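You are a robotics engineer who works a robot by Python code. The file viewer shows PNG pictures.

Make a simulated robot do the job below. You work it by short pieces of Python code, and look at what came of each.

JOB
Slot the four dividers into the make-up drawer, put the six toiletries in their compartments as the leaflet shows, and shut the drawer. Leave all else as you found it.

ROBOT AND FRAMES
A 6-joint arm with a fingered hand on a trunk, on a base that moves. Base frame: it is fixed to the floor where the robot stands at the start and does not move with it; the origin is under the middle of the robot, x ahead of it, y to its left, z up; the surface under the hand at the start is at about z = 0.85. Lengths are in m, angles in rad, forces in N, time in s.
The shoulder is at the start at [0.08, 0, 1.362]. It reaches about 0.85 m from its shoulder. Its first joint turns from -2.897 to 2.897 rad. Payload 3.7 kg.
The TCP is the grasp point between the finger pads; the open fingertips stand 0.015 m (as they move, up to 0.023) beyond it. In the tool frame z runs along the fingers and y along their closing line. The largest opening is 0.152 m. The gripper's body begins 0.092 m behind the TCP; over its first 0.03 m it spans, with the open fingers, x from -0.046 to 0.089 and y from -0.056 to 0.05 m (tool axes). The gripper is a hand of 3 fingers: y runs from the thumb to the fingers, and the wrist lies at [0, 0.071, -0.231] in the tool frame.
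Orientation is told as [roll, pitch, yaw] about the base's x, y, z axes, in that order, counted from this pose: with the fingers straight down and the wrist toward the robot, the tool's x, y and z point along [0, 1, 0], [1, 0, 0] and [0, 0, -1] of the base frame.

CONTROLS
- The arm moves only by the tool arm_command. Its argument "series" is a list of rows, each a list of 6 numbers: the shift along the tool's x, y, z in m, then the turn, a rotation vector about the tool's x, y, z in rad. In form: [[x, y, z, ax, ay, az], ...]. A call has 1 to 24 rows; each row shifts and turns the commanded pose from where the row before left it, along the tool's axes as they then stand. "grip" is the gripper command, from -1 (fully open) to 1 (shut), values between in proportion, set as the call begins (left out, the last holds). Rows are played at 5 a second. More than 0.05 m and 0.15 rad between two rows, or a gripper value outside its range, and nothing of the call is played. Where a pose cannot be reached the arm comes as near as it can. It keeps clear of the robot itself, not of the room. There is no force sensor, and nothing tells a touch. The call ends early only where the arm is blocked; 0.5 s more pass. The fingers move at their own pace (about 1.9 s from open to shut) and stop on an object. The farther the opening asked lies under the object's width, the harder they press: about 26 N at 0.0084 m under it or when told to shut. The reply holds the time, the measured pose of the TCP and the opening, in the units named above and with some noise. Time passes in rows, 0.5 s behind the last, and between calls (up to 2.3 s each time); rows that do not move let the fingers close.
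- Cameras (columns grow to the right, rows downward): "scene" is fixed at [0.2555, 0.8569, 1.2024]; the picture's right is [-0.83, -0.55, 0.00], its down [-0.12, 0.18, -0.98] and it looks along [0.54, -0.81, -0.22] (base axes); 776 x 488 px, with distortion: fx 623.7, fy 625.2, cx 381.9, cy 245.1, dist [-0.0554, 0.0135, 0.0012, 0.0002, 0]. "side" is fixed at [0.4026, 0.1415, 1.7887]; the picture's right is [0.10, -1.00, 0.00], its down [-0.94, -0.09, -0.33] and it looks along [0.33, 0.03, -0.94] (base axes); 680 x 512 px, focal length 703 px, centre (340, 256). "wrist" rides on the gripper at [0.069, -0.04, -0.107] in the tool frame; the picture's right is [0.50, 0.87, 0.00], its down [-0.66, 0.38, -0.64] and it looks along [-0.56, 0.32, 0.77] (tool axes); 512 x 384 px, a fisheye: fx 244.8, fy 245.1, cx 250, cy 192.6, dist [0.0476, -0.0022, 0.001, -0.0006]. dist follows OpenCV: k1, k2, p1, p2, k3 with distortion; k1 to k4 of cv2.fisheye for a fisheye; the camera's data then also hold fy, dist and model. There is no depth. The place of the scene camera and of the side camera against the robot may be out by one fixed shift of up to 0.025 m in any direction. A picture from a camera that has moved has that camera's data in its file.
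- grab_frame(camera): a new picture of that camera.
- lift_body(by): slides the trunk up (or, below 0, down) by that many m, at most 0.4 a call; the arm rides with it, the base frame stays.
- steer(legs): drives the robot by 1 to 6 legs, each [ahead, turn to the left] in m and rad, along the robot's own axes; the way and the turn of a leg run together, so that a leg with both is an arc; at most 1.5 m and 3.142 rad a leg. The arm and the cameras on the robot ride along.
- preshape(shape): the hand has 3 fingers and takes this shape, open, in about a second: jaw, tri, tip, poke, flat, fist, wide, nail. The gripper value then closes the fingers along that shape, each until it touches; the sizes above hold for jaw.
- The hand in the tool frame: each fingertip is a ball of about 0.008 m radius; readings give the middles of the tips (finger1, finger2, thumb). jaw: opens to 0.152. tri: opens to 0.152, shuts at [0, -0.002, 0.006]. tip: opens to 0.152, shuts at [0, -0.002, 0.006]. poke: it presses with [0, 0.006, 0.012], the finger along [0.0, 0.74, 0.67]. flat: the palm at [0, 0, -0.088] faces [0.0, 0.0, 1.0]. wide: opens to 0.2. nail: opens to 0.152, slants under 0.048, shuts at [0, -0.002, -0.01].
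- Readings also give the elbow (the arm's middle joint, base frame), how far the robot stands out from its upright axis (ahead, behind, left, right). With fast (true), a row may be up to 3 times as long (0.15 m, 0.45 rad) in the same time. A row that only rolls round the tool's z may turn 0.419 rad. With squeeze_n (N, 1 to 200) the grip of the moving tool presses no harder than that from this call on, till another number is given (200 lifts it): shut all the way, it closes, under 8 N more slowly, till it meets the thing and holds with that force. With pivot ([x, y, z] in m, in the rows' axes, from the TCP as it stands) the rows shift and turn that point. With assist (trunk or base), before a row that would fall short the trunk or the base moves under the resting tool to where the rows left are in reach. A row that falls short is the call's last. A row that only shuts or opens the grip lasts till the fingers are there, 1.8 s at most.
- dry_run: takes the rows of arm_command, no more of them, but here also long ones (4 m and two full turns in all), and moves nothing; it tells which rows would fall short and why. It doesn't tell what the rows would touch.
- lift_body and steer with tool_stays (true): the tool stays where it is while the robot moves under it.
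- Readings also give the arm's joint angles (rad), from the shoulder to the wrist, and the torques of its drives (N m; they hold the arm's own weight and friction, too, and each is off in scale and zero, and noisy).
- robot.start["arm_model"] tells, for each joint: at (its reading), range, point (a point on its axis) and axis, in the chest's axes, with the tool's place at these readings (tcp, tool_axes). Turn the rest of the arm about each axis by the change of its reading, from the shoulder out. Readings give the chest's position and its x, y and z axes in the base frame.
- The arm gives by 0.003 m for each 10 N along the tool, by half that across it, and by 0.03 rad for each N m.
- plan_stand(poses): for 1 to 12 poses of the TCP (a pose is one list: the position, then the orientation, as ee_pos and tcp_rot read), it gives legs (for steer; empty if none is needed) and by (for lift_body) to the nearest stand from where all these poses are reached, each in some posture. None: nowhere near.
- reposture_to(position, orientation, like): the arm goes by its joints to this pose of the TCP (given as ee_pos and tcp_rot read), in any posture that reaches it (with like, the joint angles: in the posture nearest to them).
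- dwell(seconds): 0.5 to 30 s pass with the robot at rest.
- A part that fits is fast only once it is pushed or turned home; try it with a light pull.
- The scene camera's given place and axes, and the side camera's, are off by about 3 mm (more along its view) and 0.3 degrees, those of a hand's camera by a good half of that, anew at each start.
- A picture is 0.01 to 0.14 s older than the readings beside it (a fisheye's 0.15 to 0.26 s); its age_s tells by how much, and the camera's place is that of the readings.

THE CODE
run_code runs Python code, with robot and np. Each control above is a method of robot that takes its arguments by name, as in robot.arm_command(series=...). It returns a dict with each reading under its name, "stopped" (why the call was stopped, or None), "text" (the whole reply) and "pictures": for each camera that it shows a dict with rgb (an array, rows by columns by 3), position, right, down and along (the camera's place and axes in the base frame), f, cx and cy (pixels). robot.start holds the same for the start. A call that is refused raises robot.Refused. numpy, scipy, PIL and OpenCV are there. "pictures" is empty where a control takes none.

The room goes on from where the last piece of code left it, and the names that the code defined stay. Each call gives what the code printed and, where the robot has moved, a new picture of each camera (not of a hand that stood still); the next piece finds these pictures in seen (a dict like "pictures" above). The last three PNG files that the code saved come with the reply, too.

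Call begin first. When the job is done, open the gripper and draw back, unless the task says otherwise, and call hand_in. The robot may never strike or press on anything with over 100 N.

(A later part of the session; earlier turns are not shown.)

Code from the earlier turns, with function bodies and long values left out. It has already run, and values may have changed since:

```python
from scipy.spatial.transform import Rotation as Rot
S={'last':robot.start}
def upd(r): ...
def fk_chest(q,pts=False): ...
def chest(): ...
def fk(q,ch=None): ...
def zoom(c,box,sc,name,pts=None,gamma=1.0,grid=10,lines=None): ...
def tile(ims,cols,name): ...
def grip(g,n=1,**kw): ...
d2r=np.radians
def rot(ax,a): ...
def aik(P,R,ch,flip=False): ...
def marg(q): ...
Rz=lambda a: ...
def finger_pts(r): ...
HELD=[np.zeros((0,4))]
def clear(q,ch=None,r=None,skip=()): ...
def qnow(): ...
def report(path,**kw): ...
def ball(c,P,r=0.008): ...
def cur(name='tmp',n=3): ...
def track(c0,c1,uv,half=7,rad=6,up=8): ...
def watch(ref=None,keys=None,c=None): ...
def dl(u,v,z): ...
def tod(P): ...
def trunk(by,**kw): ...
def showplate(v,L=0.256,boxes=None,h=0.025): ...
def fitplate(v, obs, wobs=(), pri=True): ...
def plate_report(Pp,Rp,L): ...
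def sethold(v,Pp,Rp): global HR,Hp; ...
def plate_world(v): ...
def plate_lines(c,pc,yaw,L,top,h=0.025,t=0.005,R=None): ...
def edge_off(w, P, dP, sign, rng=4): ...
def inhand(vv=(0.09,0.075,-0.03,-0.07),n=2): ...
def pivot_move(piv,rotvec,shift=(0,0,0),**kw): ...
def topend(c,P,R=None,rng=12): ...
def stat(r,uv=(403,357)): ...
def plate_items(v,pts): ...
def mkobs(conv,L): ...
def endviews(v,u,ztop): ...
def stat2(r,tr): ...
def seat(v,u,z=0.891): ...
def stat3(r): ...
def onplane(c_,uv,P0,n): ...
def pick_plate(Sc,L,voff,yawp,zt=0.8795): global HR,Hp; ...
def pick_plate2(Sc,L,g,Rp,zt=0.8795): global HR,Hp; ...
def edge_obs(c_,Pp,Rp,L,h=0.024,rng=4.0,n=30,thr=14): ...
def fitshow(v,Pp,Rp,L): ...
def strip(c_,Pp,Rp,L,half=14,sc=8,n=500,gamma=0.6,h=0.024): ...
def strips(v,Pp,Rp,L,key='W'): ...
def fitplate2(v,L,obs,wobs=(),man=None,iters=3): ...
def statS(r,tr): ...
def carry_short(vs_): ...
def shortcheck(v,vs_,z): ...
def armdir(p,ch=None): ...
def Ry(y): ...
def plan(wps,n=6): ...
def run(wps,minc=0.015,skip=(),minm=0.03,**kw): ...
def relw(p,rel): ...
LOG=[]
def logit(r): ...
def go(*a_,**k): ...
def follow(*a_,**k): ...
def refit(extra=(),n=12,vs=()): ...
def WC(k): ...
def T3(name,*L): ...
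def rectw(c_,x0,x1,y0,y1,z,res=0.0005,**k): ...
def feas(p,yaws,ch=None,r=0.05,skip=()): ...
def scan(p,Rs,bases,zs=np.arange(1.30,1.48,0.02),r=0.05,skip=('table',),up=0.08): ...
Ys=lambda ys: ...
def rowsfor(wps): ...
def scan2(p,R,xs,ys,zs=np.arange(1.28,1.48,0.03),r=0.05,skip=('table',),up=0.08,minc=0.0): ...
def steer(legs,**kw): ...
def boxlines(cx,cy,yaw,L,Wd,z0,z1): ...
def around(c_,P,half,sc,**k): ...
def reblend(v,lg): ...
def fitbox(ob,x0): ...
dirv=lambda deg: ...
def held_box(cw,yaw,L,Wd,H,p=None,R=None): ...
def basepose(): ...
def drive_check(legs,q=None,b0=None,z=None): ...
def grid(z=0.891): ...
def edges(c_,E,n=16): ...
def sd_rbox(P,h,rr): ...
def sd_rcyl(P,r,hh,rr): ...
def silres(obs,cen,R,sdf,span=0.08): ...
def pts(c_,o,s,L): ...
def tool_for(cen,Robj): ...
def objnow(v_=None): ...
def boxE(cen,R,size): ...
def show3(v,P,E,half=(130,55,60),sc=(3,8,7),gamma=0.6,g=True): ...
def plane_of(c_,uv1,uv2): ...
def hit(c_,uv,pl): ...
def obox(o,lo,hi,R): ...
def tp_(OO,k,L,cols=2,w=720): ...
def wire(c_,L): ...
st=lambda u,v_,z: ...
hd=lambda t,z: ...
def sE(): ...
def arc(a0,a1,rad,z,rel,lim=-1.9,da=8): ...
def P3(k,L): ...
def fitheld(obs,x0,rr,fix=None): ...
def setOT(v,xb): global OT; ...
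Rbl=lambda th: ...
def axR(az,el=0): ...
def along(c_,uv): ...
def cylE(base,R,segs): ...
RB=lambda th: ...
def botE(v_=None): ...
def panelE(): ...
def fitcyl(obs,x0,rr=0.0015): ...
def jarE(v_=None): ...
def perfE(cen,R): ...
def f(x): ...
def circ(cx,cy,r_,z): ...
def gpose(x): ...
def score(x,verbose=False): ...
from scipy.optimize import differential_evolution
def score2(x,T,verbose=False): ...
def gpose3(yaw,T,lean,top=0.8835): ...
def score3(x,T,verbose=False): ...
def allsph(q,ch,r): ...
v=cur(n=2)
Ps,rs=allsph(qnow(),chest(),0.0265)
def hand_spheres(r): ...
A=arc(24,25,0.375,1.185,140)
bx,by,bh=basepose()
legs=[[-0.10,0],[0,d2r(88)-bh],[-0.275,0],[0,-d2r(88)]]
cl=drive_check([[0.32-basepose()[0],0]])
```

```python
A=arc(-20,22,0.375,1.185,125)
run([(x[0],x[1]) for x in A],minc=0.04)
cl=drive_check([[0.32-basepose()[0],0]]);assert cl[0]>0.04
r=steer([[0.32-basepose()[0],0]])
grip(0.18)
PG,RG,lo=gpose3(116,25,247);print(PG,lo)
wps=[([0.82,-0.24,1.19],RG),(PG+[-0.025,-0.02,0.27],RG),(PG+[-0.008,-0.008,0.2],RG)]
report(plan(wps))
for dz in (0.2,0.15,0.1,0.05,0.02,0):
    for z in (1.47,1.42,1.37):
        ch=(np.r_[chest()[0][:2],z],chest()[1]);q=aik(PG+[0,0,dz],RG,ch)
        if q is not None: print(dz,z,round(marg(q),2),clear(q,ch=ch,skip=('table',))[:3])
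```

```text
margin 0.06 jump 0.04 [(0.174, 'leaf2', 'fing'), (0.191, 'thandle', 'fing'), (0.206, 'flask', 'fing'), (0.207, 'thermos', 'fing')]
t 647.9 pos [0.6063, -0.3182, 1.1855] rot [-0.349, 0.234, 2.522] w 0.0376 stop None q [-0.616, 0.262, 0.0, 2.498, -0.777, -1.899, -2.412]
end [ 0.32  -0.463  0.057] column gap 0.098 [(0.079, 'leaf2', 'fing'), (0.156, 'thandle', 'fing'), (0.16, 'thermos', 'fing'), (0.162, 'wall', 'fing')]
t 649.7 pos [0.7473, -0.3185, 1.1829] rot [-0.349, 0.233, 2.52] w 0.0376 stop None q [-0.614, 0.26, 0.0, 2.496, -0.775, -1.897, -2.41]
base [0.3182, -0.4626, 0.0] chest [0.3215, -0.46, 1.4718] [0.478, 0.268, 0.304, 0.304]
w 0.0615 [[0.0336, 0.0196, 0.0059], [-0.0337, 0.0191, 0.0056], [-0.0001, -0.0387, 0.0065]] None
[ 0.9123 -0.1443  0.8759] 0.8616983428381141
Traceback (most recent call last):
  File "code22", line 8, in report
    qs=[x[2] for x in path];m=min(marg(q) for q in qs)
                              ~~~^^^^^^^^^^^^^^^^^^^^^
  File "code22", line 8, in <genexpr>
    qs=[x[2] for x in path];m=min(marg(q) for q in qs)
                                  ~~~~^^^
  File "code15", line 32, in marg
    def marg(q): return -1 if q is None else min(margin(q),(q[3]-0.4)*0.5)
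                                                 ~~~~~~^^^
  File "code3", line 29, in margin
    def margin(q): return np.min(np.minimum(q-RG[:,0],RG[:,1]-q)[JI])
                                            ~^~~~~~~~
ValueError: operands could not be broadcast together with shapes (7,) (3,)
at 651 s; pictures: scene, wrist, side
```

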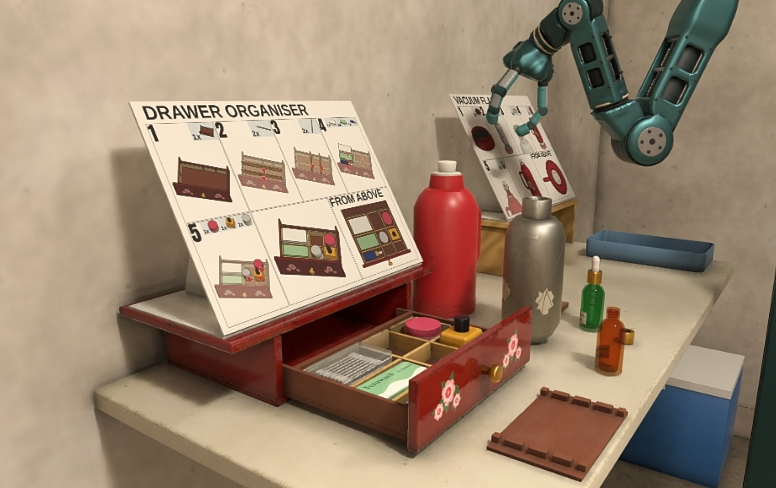

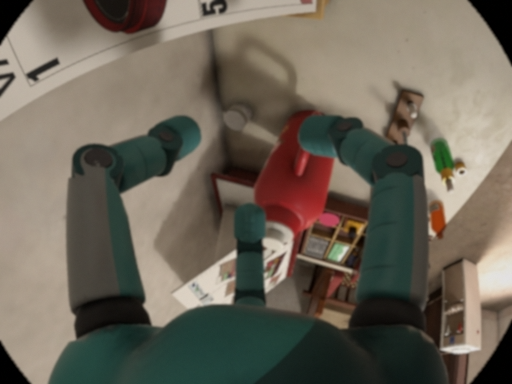

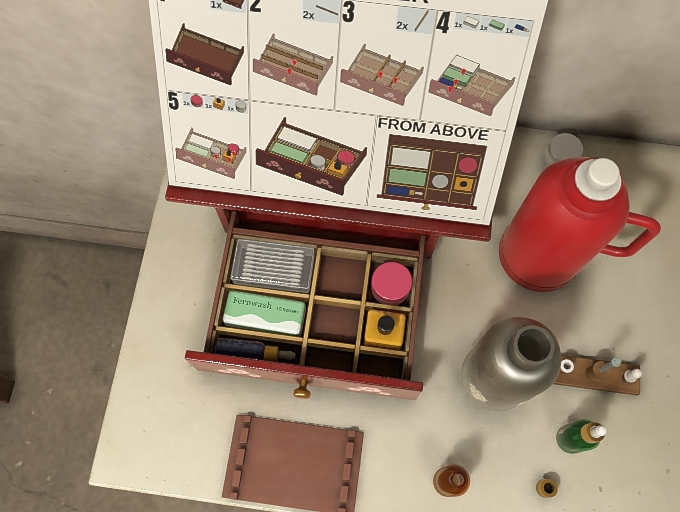

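```python
RGr=RG.copy();RG=np.array(robot.start['arm_model']['range'])
import types
names=set()
def collect(co):
    names.update(co.co_names)
    for k in co.co_consts:
        if isinstance(k,types.CodeType): collect(k)
for n in ['margin','aik','fk','fk_chest','clear','finger_pts','rpy2R','R2rpy','wat','withcam','dl','tod','blend','tool_of','rows_to','short','cur','view','avg','turn_path','refit','wrap']:
    collect(globals()[n].__code__)
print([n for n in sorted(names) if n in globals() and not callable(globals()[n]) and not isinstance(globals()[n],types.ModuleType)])
print(qnow().round(3),S['last']['joint angles'],marg(qnow()))
wps=[([0.82,-0.24,1.17],RGr),(PG+[-0.025,-0.02,0.25],RGr),(PG+[-0.008,-0.008,0.18],RGr)]
report(plan(wps))
for dz in (0.2,0.15,0.1,0.05,0.02,0):
    for z in (1.47,1.42,1.37):
        ch=(np.r_[chest()[0][:2],z],chest()[1]);q=aik(PG+[0,0,dz],RGr,ch)
        if q is not None: print(dz,z,round(marg(q),2),clear(q,ch=ch,skip=('table',))[:3])
```

```text
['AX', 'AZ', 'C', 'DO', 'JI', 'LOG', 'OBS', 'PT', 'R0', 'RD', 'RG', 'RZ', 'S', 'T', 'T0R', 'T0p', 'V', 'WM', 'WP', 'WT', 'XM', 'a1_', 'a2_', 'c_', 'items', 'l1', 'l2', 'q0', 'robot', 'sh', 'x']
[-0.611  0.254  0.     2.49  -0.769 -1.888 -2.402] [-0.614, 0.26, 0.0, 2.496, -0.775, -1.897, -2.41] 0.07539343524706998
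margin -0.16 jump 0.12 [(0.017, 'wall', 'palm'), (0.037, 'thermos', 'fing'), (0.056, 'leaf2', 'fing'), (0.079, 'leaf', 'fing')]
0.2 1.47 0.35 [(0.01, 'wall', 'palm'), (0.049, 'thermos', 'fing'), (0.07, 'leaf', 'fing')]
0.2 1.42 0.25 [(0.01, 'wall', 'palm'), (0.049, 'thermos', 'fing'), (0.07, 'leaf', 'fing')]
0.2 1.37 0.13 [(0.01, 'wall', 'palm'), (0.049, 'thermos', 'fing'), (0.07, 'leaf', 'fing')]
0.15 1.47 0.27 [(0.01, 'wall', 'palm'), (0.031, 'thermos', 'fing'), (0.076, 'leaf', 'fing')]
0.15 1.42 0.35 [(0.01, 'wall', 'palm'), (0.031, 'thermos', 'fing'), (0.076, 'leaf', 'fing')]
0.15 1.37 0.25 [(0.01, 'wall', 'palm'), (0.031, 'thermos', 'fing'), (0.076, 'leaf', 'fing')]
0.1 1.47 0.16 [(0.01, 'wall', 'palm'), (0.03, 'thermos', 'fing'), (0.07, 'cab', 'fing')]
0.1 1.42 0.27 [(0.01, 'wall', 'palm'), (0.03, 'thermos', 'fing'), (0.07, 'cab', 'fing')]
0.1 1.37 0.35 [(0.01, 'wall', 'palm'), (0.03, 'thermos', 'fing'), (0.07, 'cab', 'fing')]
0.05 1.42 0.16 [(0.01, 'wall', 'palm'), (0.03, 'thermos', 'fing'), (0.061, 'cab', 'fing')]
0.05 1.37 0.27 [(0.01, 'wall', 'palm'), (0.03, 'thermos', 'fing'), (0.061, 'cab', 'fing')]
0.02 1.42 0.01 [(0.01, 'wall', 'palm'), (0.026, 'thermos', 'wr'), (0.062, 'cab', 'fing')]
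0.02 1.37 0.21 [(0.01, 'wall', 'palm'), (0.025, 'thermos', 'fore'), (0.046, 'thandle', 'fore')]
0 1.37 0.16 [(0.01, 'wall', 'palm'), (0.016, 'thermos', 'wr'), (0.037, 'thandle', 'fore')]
at 651 s; pictures: none, as the robot has not moved
```

```python
from scipy.spatial.transform import Slerp
def mixR(Ra,Rb,t): return Ra@Rot.from_rotvec(t*Rot.from_matrix(Ra.T@Rb).as_rotvec()).as_matrix()
Rin=S['cR'].copy();Pin=S['cp'].copy()
WIN=[([0.82,-0.25,1.14],mixR(Rin,RGr,0.4)),([0.875,-0.19,1.10],RGr),(PG+[-0.015,-0.012,0.18],RGr)]
LOG.clear()
run(WIN[:2],minc=0.02,step=0.025,astep=0.08);run(WIN[2:],minc=0.02,step=0.02)
refit()
g1=cur(n=4)
Ps,rs=allsph(qnow(),chest(),0.0385)
WL=[(np.array([0.958+0.041*(y+0.143),y,0.85]),np.array([0.958+0.041*(y+0.243),y+0.1,0.85])) for y in (-0.35,-0.25,-0.15,-0.05)]
segG=[(0,0.027,0.0232),(0.027,0.039,0.024)]
GE=cylE(np.array([0.9133,-0.142,0.85]),np.eye(3),segG)
zoom(g1['W'],(0,0,512,384),2.5,'y1.png',gamma=0.6,grid=20,lines=edges(g1['W'],GE,2)+edges(g1['W'],WL))
```

```text
margin 0.12 jump 0.09 [(0.045, 'wall', 'palm'), (0.052, 'thermos', 'fing'), (0.055, 'leaf2', 'fing'), (0.084, 'thandle', 'fing')]
t 653.4 pos [0.8743, -0.1905, 1.1016] rot [-0.333, -0.279, 2.074] w 0.0616 stop None q [-0.531, 0.644, 0.0, 1.499, -0.457, -1.847, -1.573]
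margin 0.20 jump 0.06 [(0.024, 'wall', 'palm'), (0.032, 'thermos', 'fing'), (0.057, 'leaf2', 'cam'), (0.077, 'thandle', 'fing')]
t 654.4 pos [0.8961, -0.1558, 1.0578] rot [-0.339, -0.28, 2.076] w 0.0616 stop None q [-0.564, 0.709, 0.0, 1.194, -0.449, -1.639, -1.438]
frame corr [-1.   0.   1.7 -2.2  1.3  2.9] n 2 rms 0.47
pose [ 0.8961 -0.1564  1.0575] [-0.3379 -0.2795  2.0759] read-cmd [-0.6  0.2  0.3] [ 0.3 -4.1  0.8]
at 655 s; pictures: scene, wrist, side, y1.png
```

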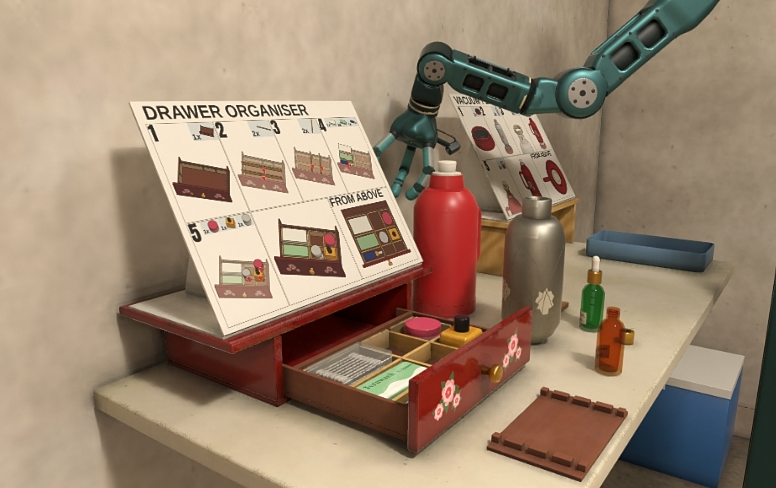

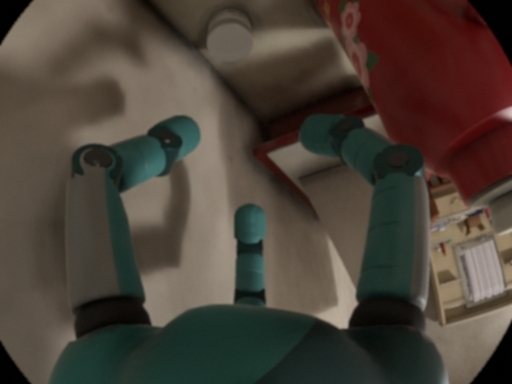

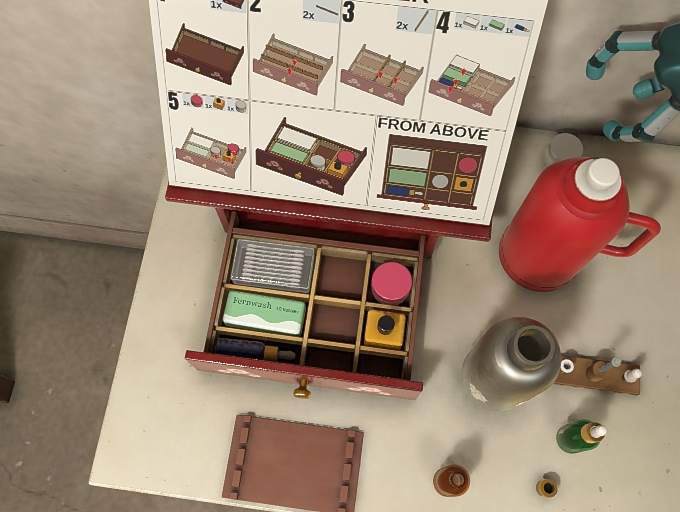

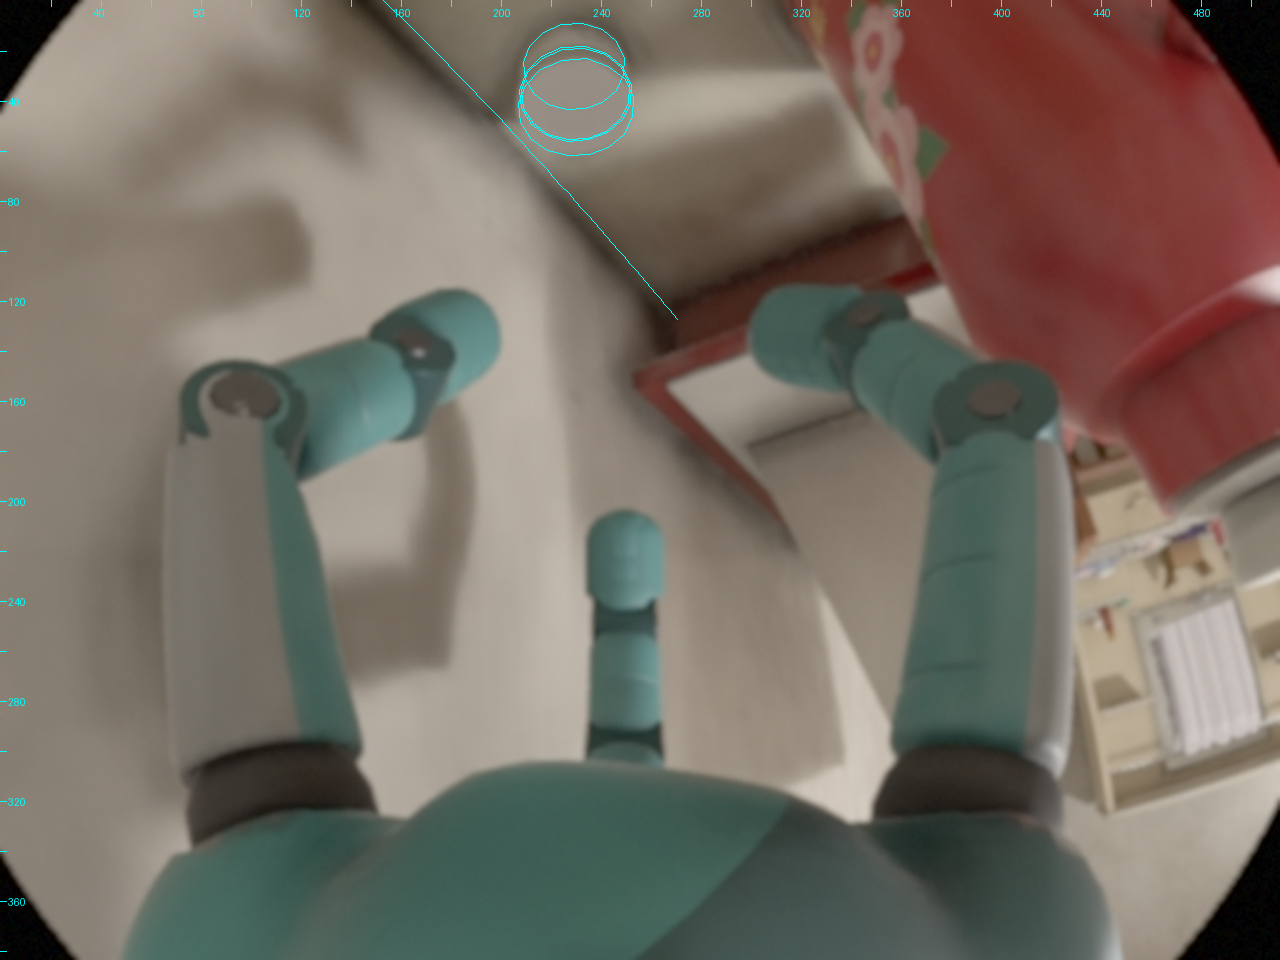

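```python
run([(PG+[-0.007,-0.008,0.18],RGr)],minc=0.012,step=0.01)
for dz in (0.03,0.06,0.10):
    print(clear(qnow(),ch=(chest()[0]-[0,0,dz],chest()[1]),skip=('table',))[:3])
assert clear(qnow(),ch=(chest()[0]-[0,0,0.1],chest()[1]),skip=('table',))[0][0]>0.012
r=trunk(-0.10);LOG.clear()
run([(PG+[-0.004,-0.005,0.055],RGr)],minc=0.01,skip=('table',),step=0.01)
run([(PG+[-0.001,-0.001,0.036],RGr)],minc=0.008,skip=('table',),step=0.007)
refit()
g2=cur(n=5)
Ps,rs=allsph(qnow(),chest(),0.0385)
around(g2['W'],[0.9133,-0.142,0.88],110,4,gamma=0.6,lines=edges(g2['W'],GE,2)+edges(g2['W'],WL)+[ball(g2['W'],t) for t in g2['T']])[0].save('y1.png')
zoom(g2['SC'],(380,80,560,260),5,'y2.png',gamma=0.6)
zoom(g2['SD'],(500,30,680,230),5,'y3.png',gamma=0.6,lines=[ball(g2['SD'],t) for t in g2['T']]+edges(g2['SD'],GE,2))
```

```text
margin 0.36 jump 0.01 [(0.016, 'wall', 'palm'), (0.033, 'thermos', 'fing'), (0.077, 'leaf2', 'cam'), (0.078, 'thandle', 'fing')]
t 655.7 pos [0.9041, -0.1523, 1.0557] rot [-0.341, -0.279, 2.068] w 0.0616 stop None q [-0.564, 0.738, 0.0, 1.129, -0.45, -1.609, -1.415]
[(0.016, 'wall', 'palm'), (0.028, 'thermos', 'fing'), (0.074, 'thandle', 'fing')]
[(0.016, 'wall', 'palm'), (0.028, 'thermos', 'fing'), (0.074, 'thandle', 'fing')]
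[(0.016, 'wall', 'palm'), (0.028, 'thermos', 'fing'), (0.073, 'cab', 'fing')]
t 657.4 pos [0.9044, -0.1525, 0.9562] rot [-0.341, -0.279, 2.068] w 0.0616 stop None q [-0.564, 0.742, 0.0, 1.127, -0.45, -1.609, -1.415]
chest dz -0.09959999999999991
read-cmd [-0.9092 -0.1659  0.33  ]
margin 0.30 jump 0.02 [(0.014, 'wall', 'palm'), (0.028, 'thermos', 'fing'), (0.064, 'thandle', 'fore'), (0.066, 'cab', 'fing')]
t 658.4 pos [0.9086, -0.1489, 0.9319] rot [-0.341, -0.279, 2.068] w 0.0616 stop None q [-0.565, 0.745, 0.0, 1.023, -0.45, -1.52, -1.37]
margin 0.25 jump 0.02 [(0.011, 'wall', 'palm'), (0.029, 'thermos', 'fing'), (0.055, 'thandle', 'fore'), (0.062, 'cab', 'fing')]
t 659.5 pos [0.9114, -0.147, 0.9123] rot [-0.341, -0.279, 2.07] w 0.0616 stop None q [-0.569, 0.761, 0.0, 0.918, -0.454, -1.442, -1.33]
frame corr [ 0.2 -0.6  0.7 -0.6 -3.1 -4.6] n 2 rms 0.47
pose [ 0.9109 -0.1459  0.9124] [-0.3412 -0.2792  2.069 ] read-cmd [-1.1  0.1 -0.1] [ 0.1 -0.  -1. ]
at 660 s; pictures: scene, wrist, side, y1.png, y2.png, y3.png
```

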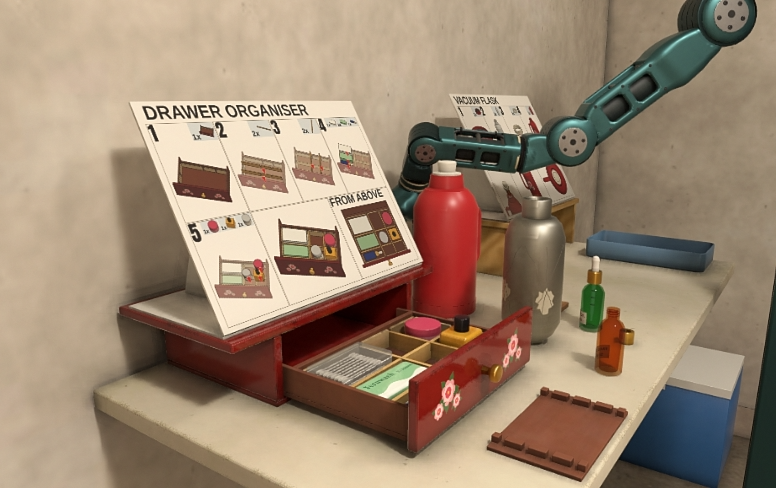

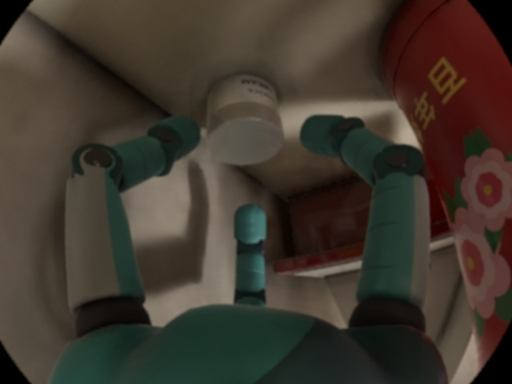

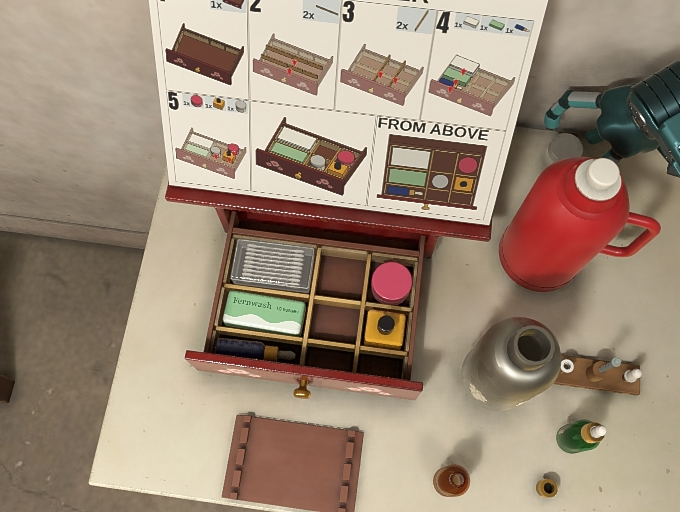

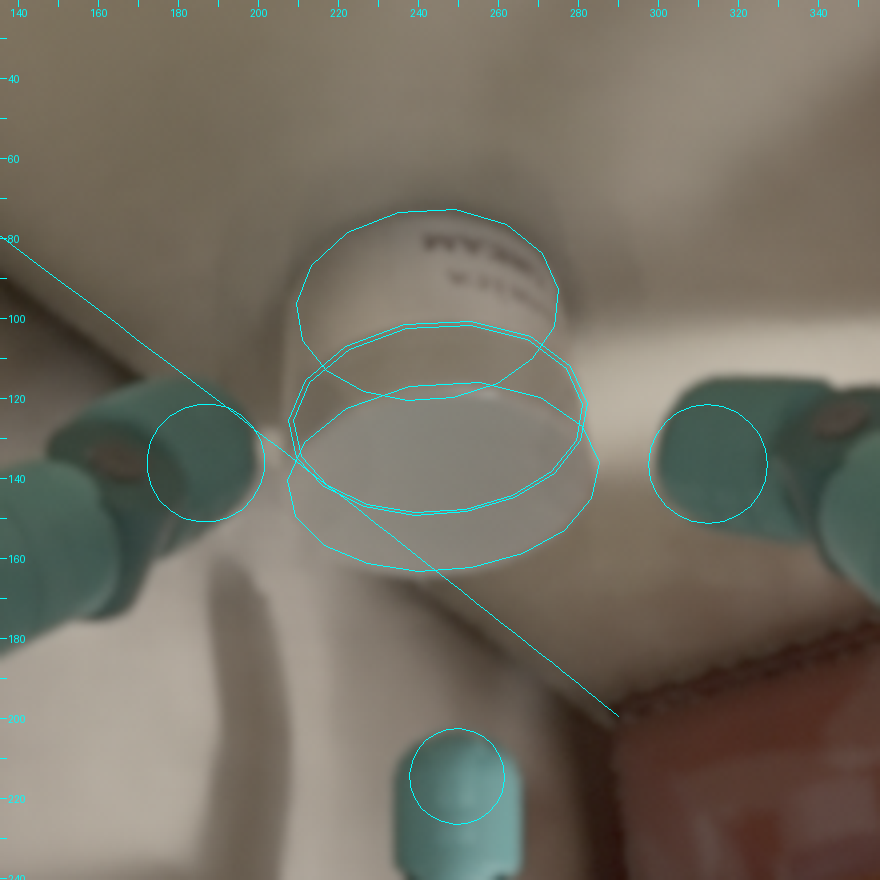

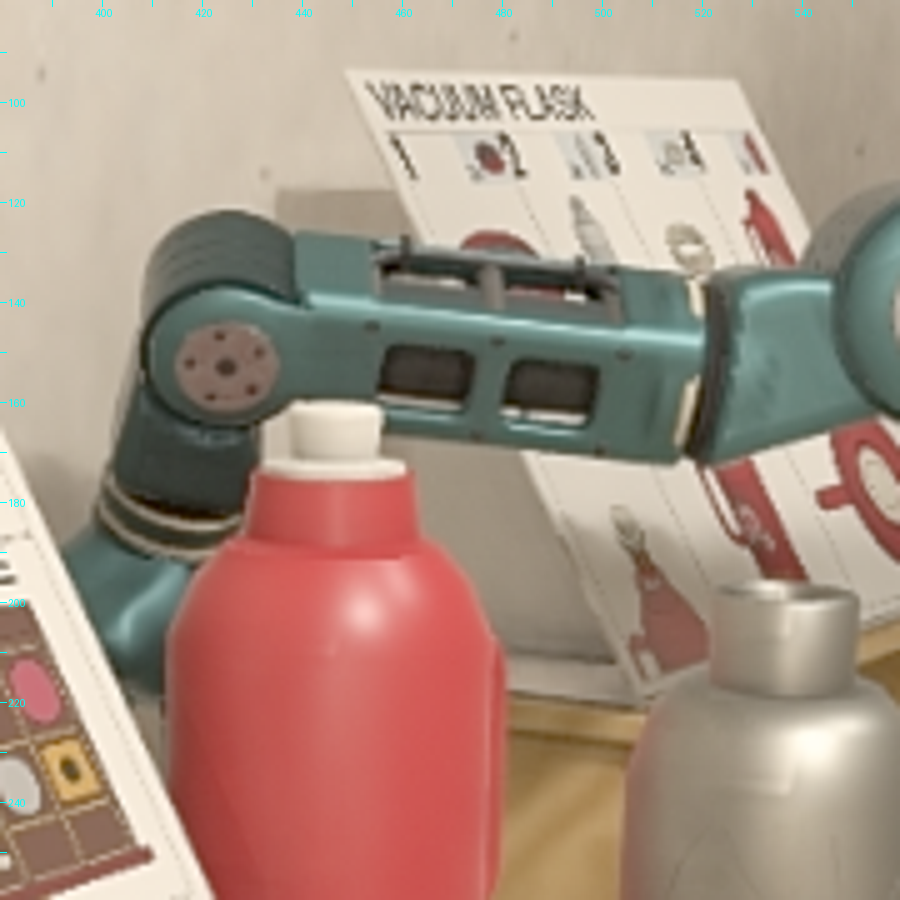

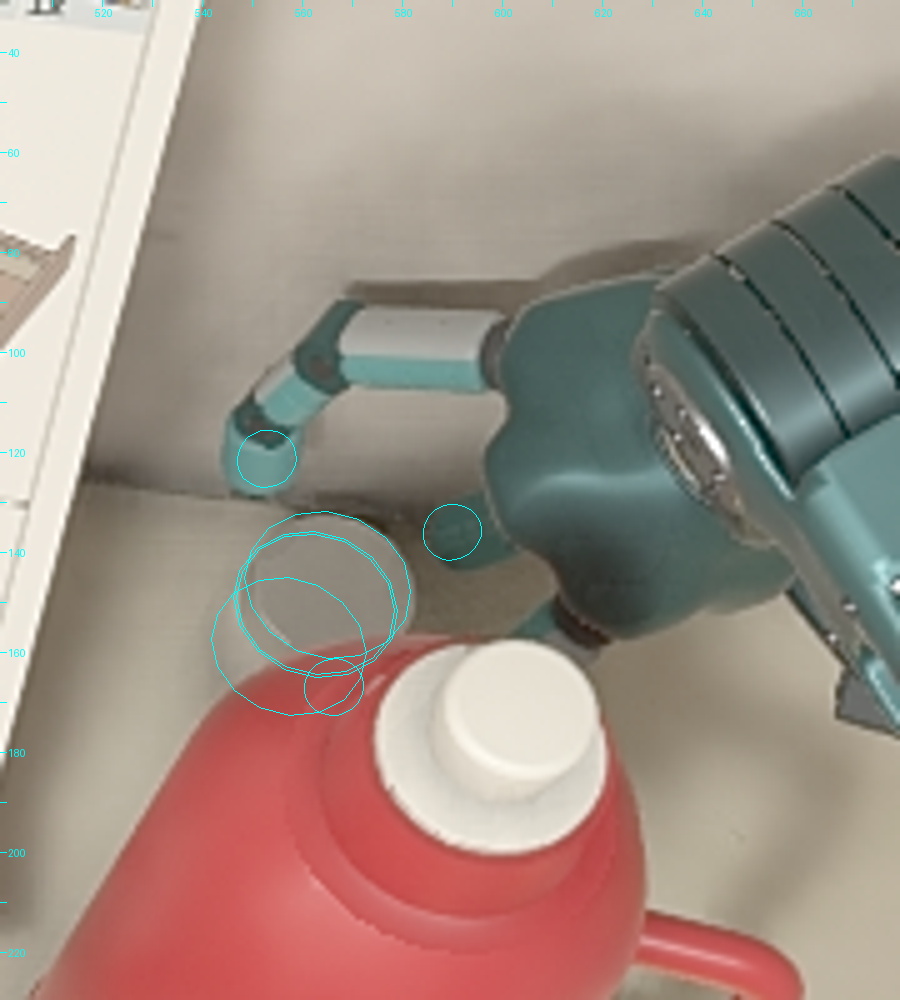

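```python
PG2=PG+[0.0015,0.0003,0.001]
run([(PG2+[0,0,0.02],RGr),(PG2,RGr)],minc=0.006,skip=('table',),step=0.005)
g3=cur(n=4);print(g3['T'])
GE=cylE(np.array([0.9143,-0.1427,0.851]),np.eye(3),segG)
around(g3['W'],[0.9133,-0.142,0.875],110,4,gamma=0.6,lines=edges(g3['W'],GE,2)+[ball(g3['W'],t) for t in g3['T']])[0].save('y1.png')
zoom(g3['SD'],(500,60,680,260),5,'y3.png',gamma=0.6,lines=[ball(g3['SD'],t) for t in g3['T']])
```

```text
margin 0.14 jump 0.02 [(0.008, 'wall', 'palm'), (0.017, 'thermos', 'wr'), (0.039, 'thandle', 'fore'), (0.061, 'cab', 'fing')]
t 662.0 pos [0.9128, -0.1438, 0.8769] rot [-0.34, -0.279, 2.077] w 0.0616 stop None q [-0.569, 0.799, 0.0, 0.705, -0.469, -1.281, -1.257]
pose [ 0.9133 -0.144   0.877 ] [-0.3394 -0.28    2.075 ] read-cmd [-1.   0.2  0. ] [-1.  -2.3  3.7]
[[ 0.8759 -0.1378  0.8663]
 [ 0.9345 -0.1125  0.8882]
 [ 0.9324 -0.174   0.8604]]
at 662 s; pictures: scene, wrist, side, y1.png, y3.png
```

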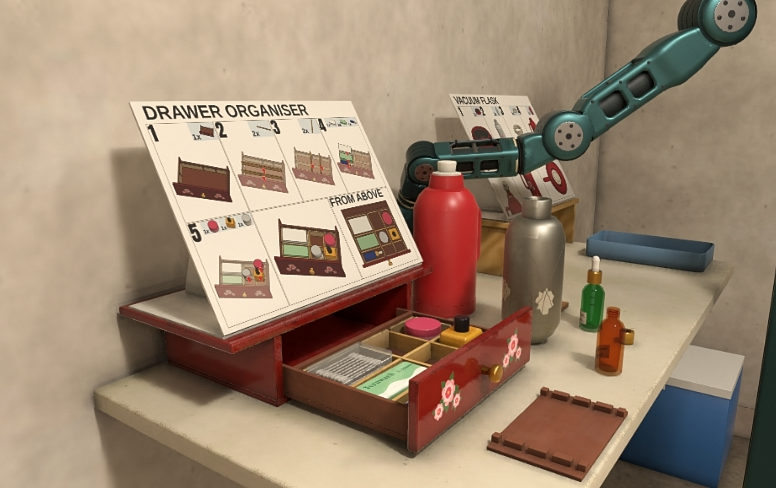

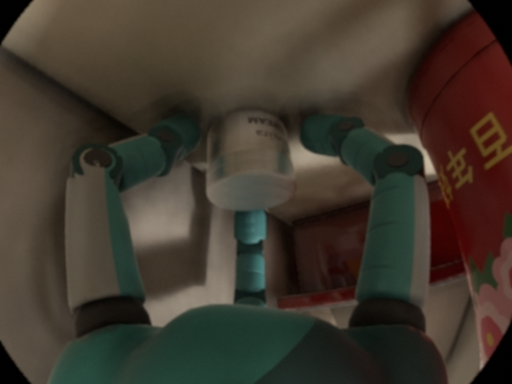

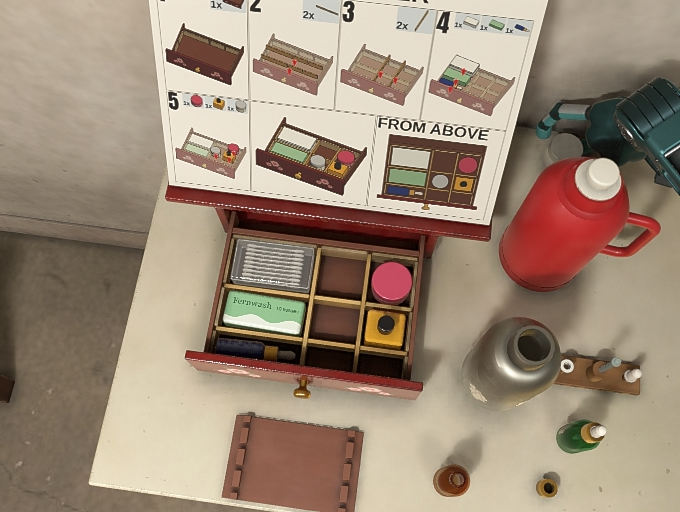

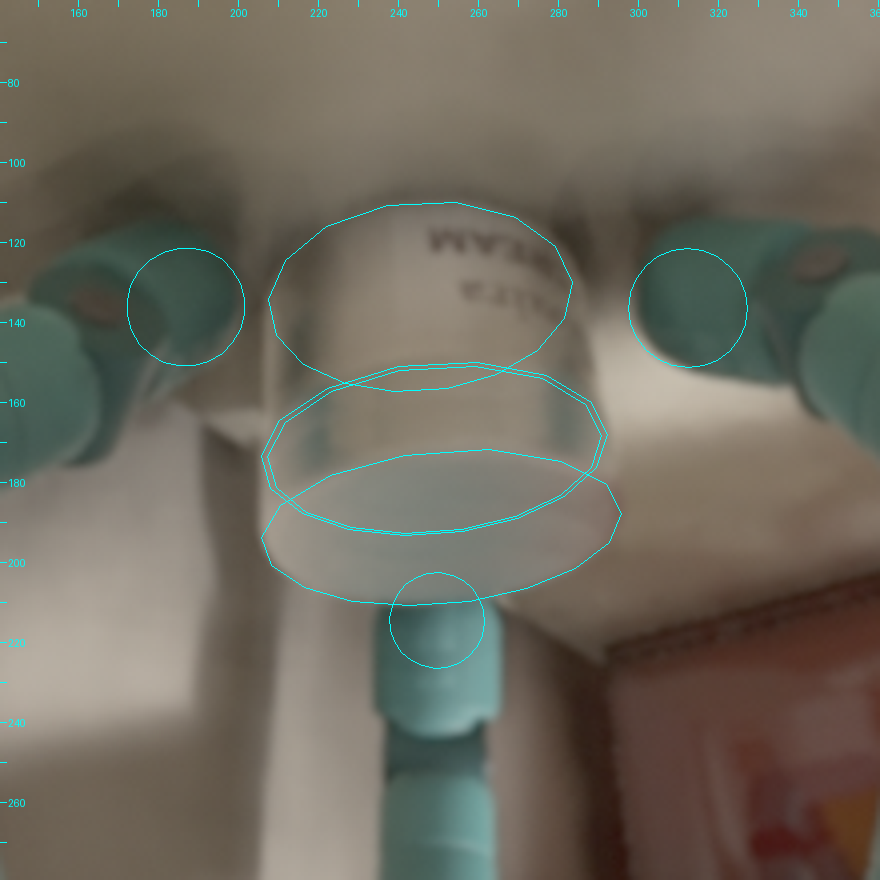

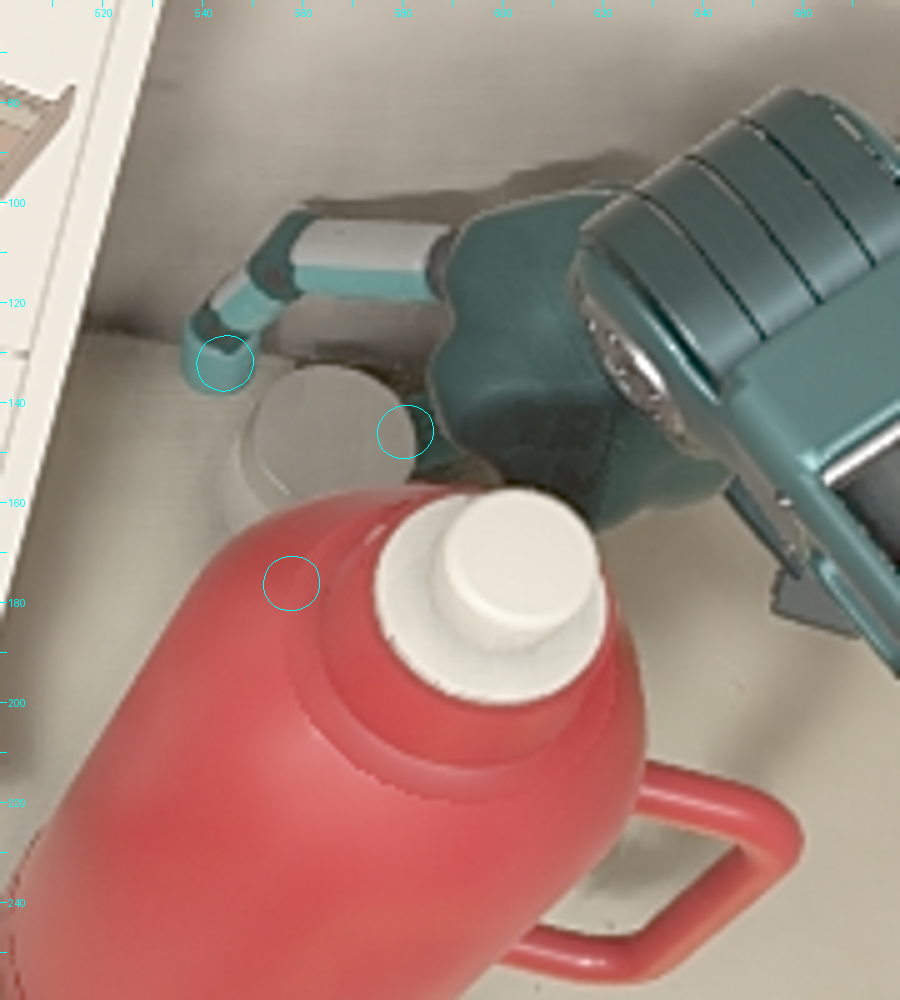

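```python
PG3=PG2+[0.0002,-0.0015,-0.001]
run([(PG3,RGr)],minc=0.006,skip=('table',),step=0.005)
grip(0.29);grip(0.47,n=2,squeeze_n=10)
g4=cur(n=3);print(g4['T'])
run([(PG3+[-0.001,-0.001,0.012],RGr)],minc=0.006,skip=('table',),step=0.004)
upd(robot.dwell(seconds=2))
g5=cur(n=3);print(g5['T'],g5['r']['fingertips'],g5['r']['gripper_width'])
tile([zoom(vv['W'],(160,80,340,250),4,None,gamma=0.6,lines=[ball(vv['W'],t) for t in vv['T']]) for vv in (g4,g5)],2,'y1.png')
zoom(g5['SD'],(500,60,680,260),5,'y3.png',gamma=0.6,lines=[ball(g5['SD'],t) for t in g5['T']])
```

```text
margin 0.14 jump 0.00 [(0.008, 'wall', 'palm'), (0.017, 'thermos', 'wr'), (0.038, 'thandle', 'fore'), (0.064, 'cab', 'fing')]
t 663.3 pos [0.9144, -0.1456, 0.8769] rot [-0.34, -0.279, 2.079] w 0.0619 stop None q [-0.565, 0.798, 0.0, 0.705, -0.471, -1.278, -1.258]
w 0.0537 [[0.0321, 0.0183, 0.0072], [-0.0313, 0.0182, 0.0072], [-0.0002, -0.0347, 0.006]] None
w 0.0479 [[0.0271, 0.0152, 0.0062], [-0.0254, 0.0143, 0.0048], [-0.0002, -0.0304, 0.0061]] None
pose [ 0.9134 -0.1457  0.8758] [-0.3394 -0.2802  2.0751] read-cmd [-0.9 -0.5  0.1] [-0.1 -1.8  4.7]
[[ 0.8838 -0.1407  0.8658]
 [ 0.9296 -0.1223  0.8836]
 [ 0.9287 -0.1688  0.862 ]]
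margin 0.15 jump 0.02 [(0.008, 'wall', 'palm'), (0.019, 'thermos', 'wr'), (0.039, 'thandle', 'fore'), (0.068, 'cab', 'fing')]
t 667.2 pos [0.9124, -0.1458, 0.8871] rot [-0.34, -0.28, 2.078] w 0.0472 stop None q [-0.564, 0.775, 0.0, 0.796, -0.461, -1.339, -1.293]
pose [ 0.9127 -0.1462  0.8875] [-0.3398 -0.2803  2.0753] read-cmd [-0.4  0.8 -0.7] [-0.  -4.   4.1]
[[ 0.8831 -0.1412  0.8774]
 [ 0.929  -0.1228  0.8953]
 [ 0.928  -0.1693  0.8737]] [[0.0271, 0.0152, 0.0062], [-0.0254, 0.0143, 0.0048], [-0.0002, -0.0304, 0.0061]] 0.0472
at 670 s; pictures: scene, wrist, side, y1.png, y3.png
```

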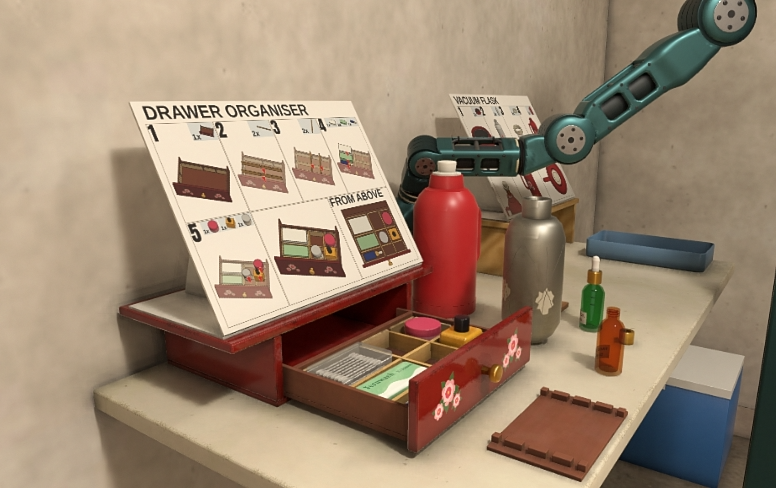

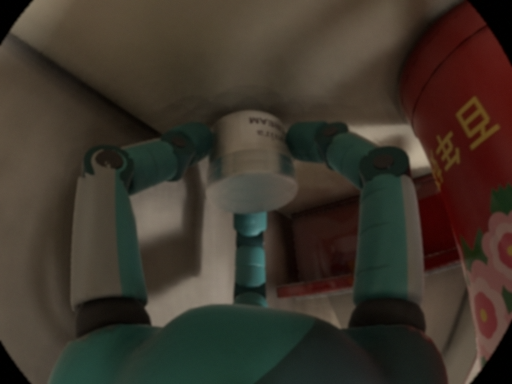

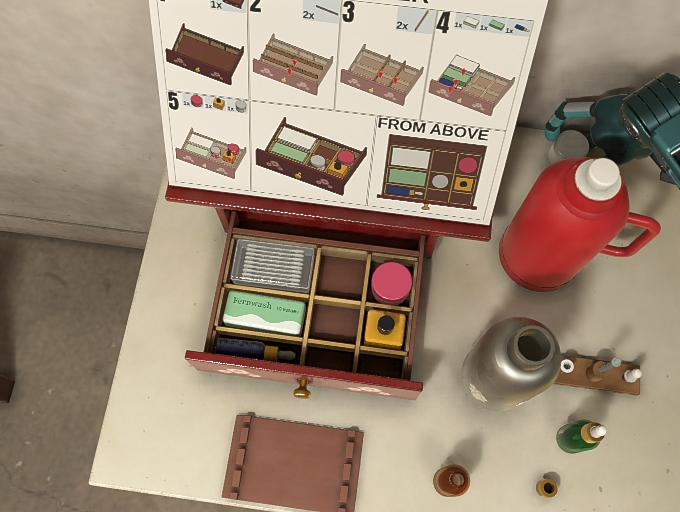

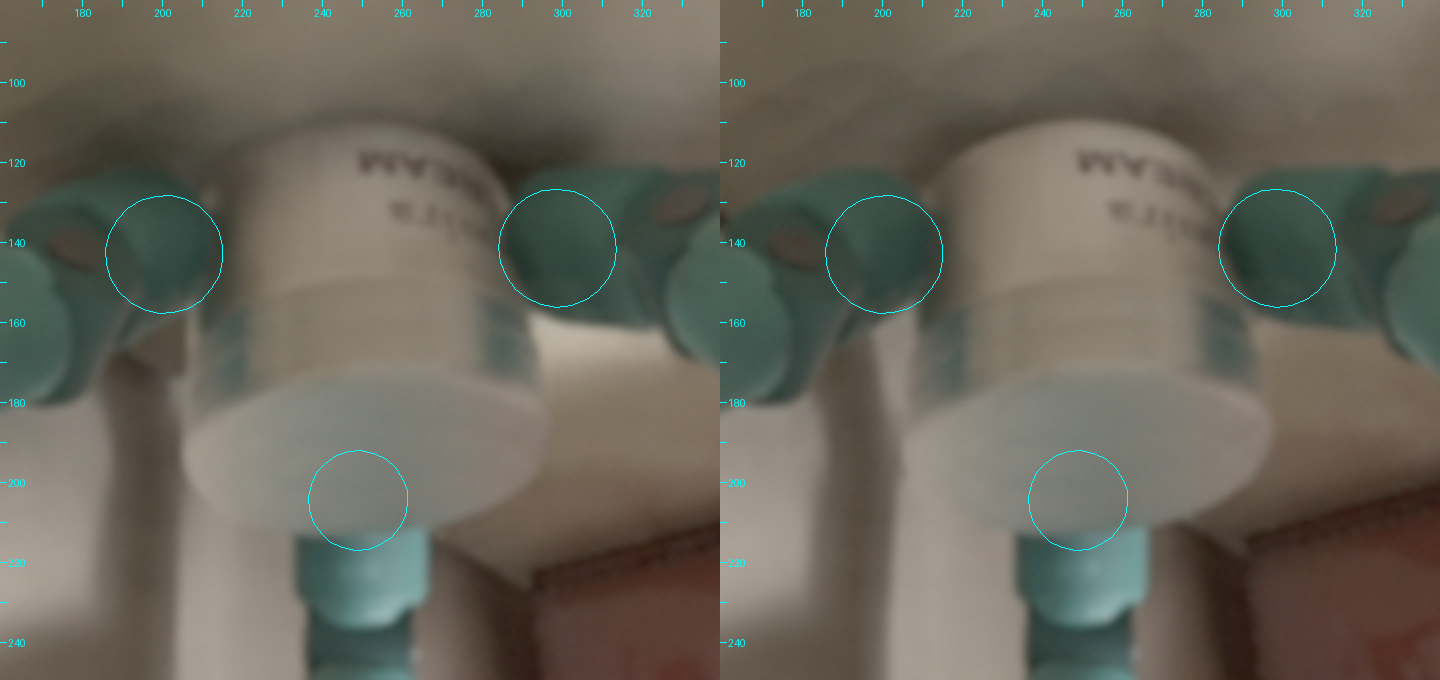

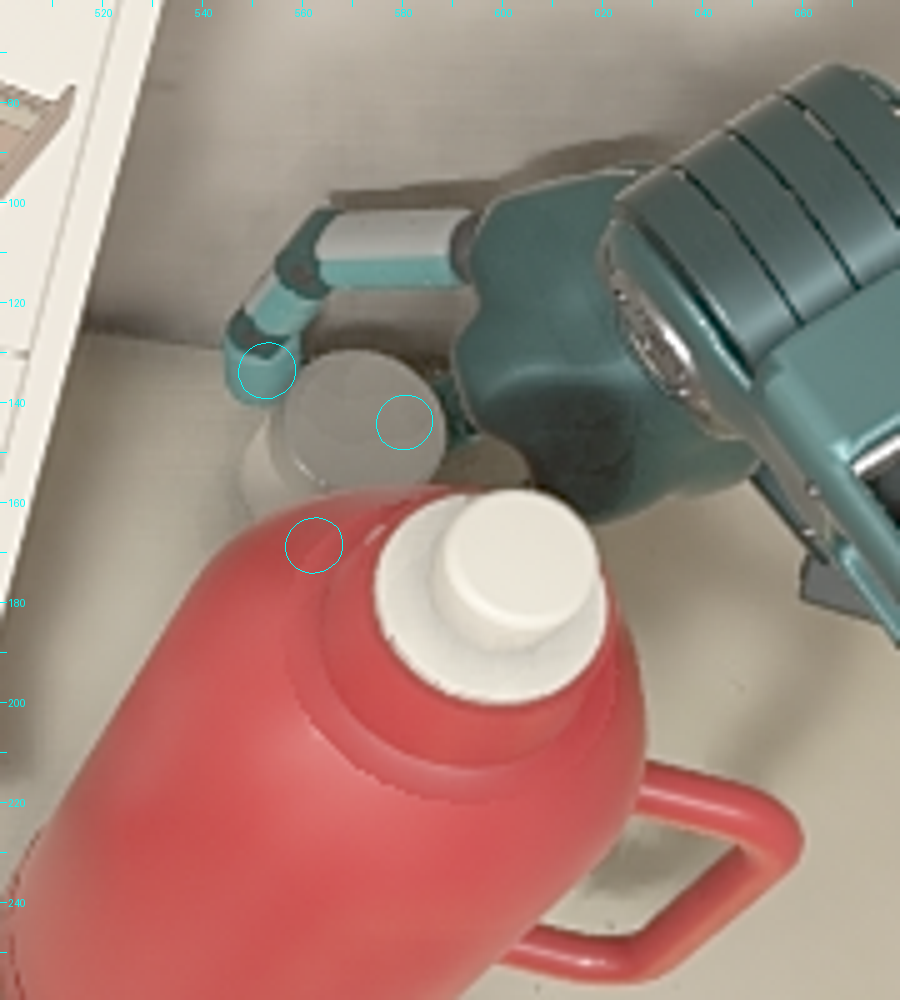

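```python
pb,Rb=g4['b'];cG=np.array([0.9143,-0.1440,0.8705]);OT=(Rb.T@(cG-pb),Rb.T@Rz(d2r(116)));print(OT[0])
HELD[0]=[list(OT[0]+OT[1]@[0.014*np.cos(an),0.014*np.sin(an),-0.011])+[0.011] for an in np.linspace(0,2*np.pi,7)[:-1]]
run([(PG3+[-0.004,-0.004,0.04],RGr),(PG+[-0.007,-0.008,0.08],RGr)],minc=0.007,skip=('table',),step=0.01)
r=trunk(0.10);LOG.clear()
run([WIN[1],WIN[0],(Pin,Rin)],minc=0.012,step=0.02,astep=0.07)
cl=drive_check([[-0.14,0]]);assert cl[0]>0.04
r=steer([[-0.14,0]])
v=cur(n=3)
tile([zoom(vv['W'],(160,80,340,250),4,None,gamma=0.6) for vv in (g5,v)],2,'y1.png')
for y in (116,135,150,170):
    wd=tool_for(np.array([0.60,-0.42,0.8705]),Rz(d2r(y)));q=aik(*wd,chest());print(y,marg(q),clear(q,skip=('table',))[:2])
scan([0.60,-0.42,0.889],Ys([130,145,160]),[tuple(basepose())],zs=[1.47])
```

```text
[ 0.0003 -0.0005  0.0057]
margin 0.21 jump 0.03 [(0.009, 'wall', 'palm'), (0.026, 'thermos', 'fore'), (0.045, 'thandle', 'fore'), (0.069, 'cab', 'fing')]
t 671.8 pos [0.9038, -0.1522, 0.9567] rot [-0.339, -0.278, 2.076] w 0.0475 stop None q [-0.565, 0.735, 0.0, 1.134, -0.449, -1.609, -1.424]
t 673.5 pos [0.9045, -0.152, 1.0553] rot [-0.339, -0.278, 2.076] w 0.0472 stop None q [-0.564, 0.737, 0.0, 1.131, -0.447, -1.606, -1.422]
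chest dz 0.09840000000000004
read-cmd [-0.8092  0.3341 -0.57  ]
margin 0.07 jump 0.09 [(0.021, 'wall', 'palm'), (0.043, 'thermos', 'fing'), (0.055, 'leaf2', 'cam'), (0.086, 'thandle', 'fing')]
t 677.2 pos [0.7456, -0.3196, 1.1821] rot [-0.354, 0.23, 2.524] w 0.0464 stop None q [-0.607, 0.25, 0.0, 2.496, -0.759, -1.888, -2.402]
end [ 0.178 -0.463  0.   ] column gap 0.120 [(0.093, 'leaf2', 'fing'), (0.147, 'thandle', 'held'), (0.16, 'thermos', 'fing'), (0.178, 'stand', 'held')]
t 679.2 pos [0.6082, -0.3194, 1.1814] rot [-0.353, 0.231, 2.521] w 0.0466 stop None q [-0.609, 0.251, 0.0, 2.496, -0.764, -1.888, -2.403]
base [0.1797, -0.4589, 0.0] chest [0.1778, -0.4596, 1.472] [0.478, 0.268, 0.304, 0.304]
pose [ 0.607  -0.3194  1.1821] [-0.3532  0.2314  2.5214] read-cmd [-2.   0.1  1.5] [0. 0. 0.]
116 0.6482032985127721 [(0.1, 'stand', 'palm'), (0.109, 'leaf2', 'palm')]
135 0.6255443886944774 [(0.085, 'stand', 'palm'), (0.093, 'leaf2', 'palm')]
150 0.3878611490952366 [(0.071, 'stand', 'palm'), (0.08, 'leaf2', 'palm')]
170 -0.020383119486439227 [(0.053, 'stand', 'cam'), (0.062, 'standleg', 'cam')]
(np.float64(0.1797), np.float64(-0.4589), np.float64(0.0)) 130 z 1.47 - 1.47 best (1.47, np.float64(0.37), (0.085, 'stand', 'fing'))
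(np.float64(0.1797), np.float64(-0.4589), np.float64(0.0)) 145 z 1.47 - 1.47 best (1.47, np.float64(0.51), (0.075, 'stand', 'fing'))
(np.float64(0.1797), np.float64(-0.4589), np.float64(0.0)) 160 z 1.47 - 1.47 best (1.47, np.float64(0.4), (0.068, 'stand', 'fing'))
at 680 s; pictures: scene, wrist, side, y1.png
```

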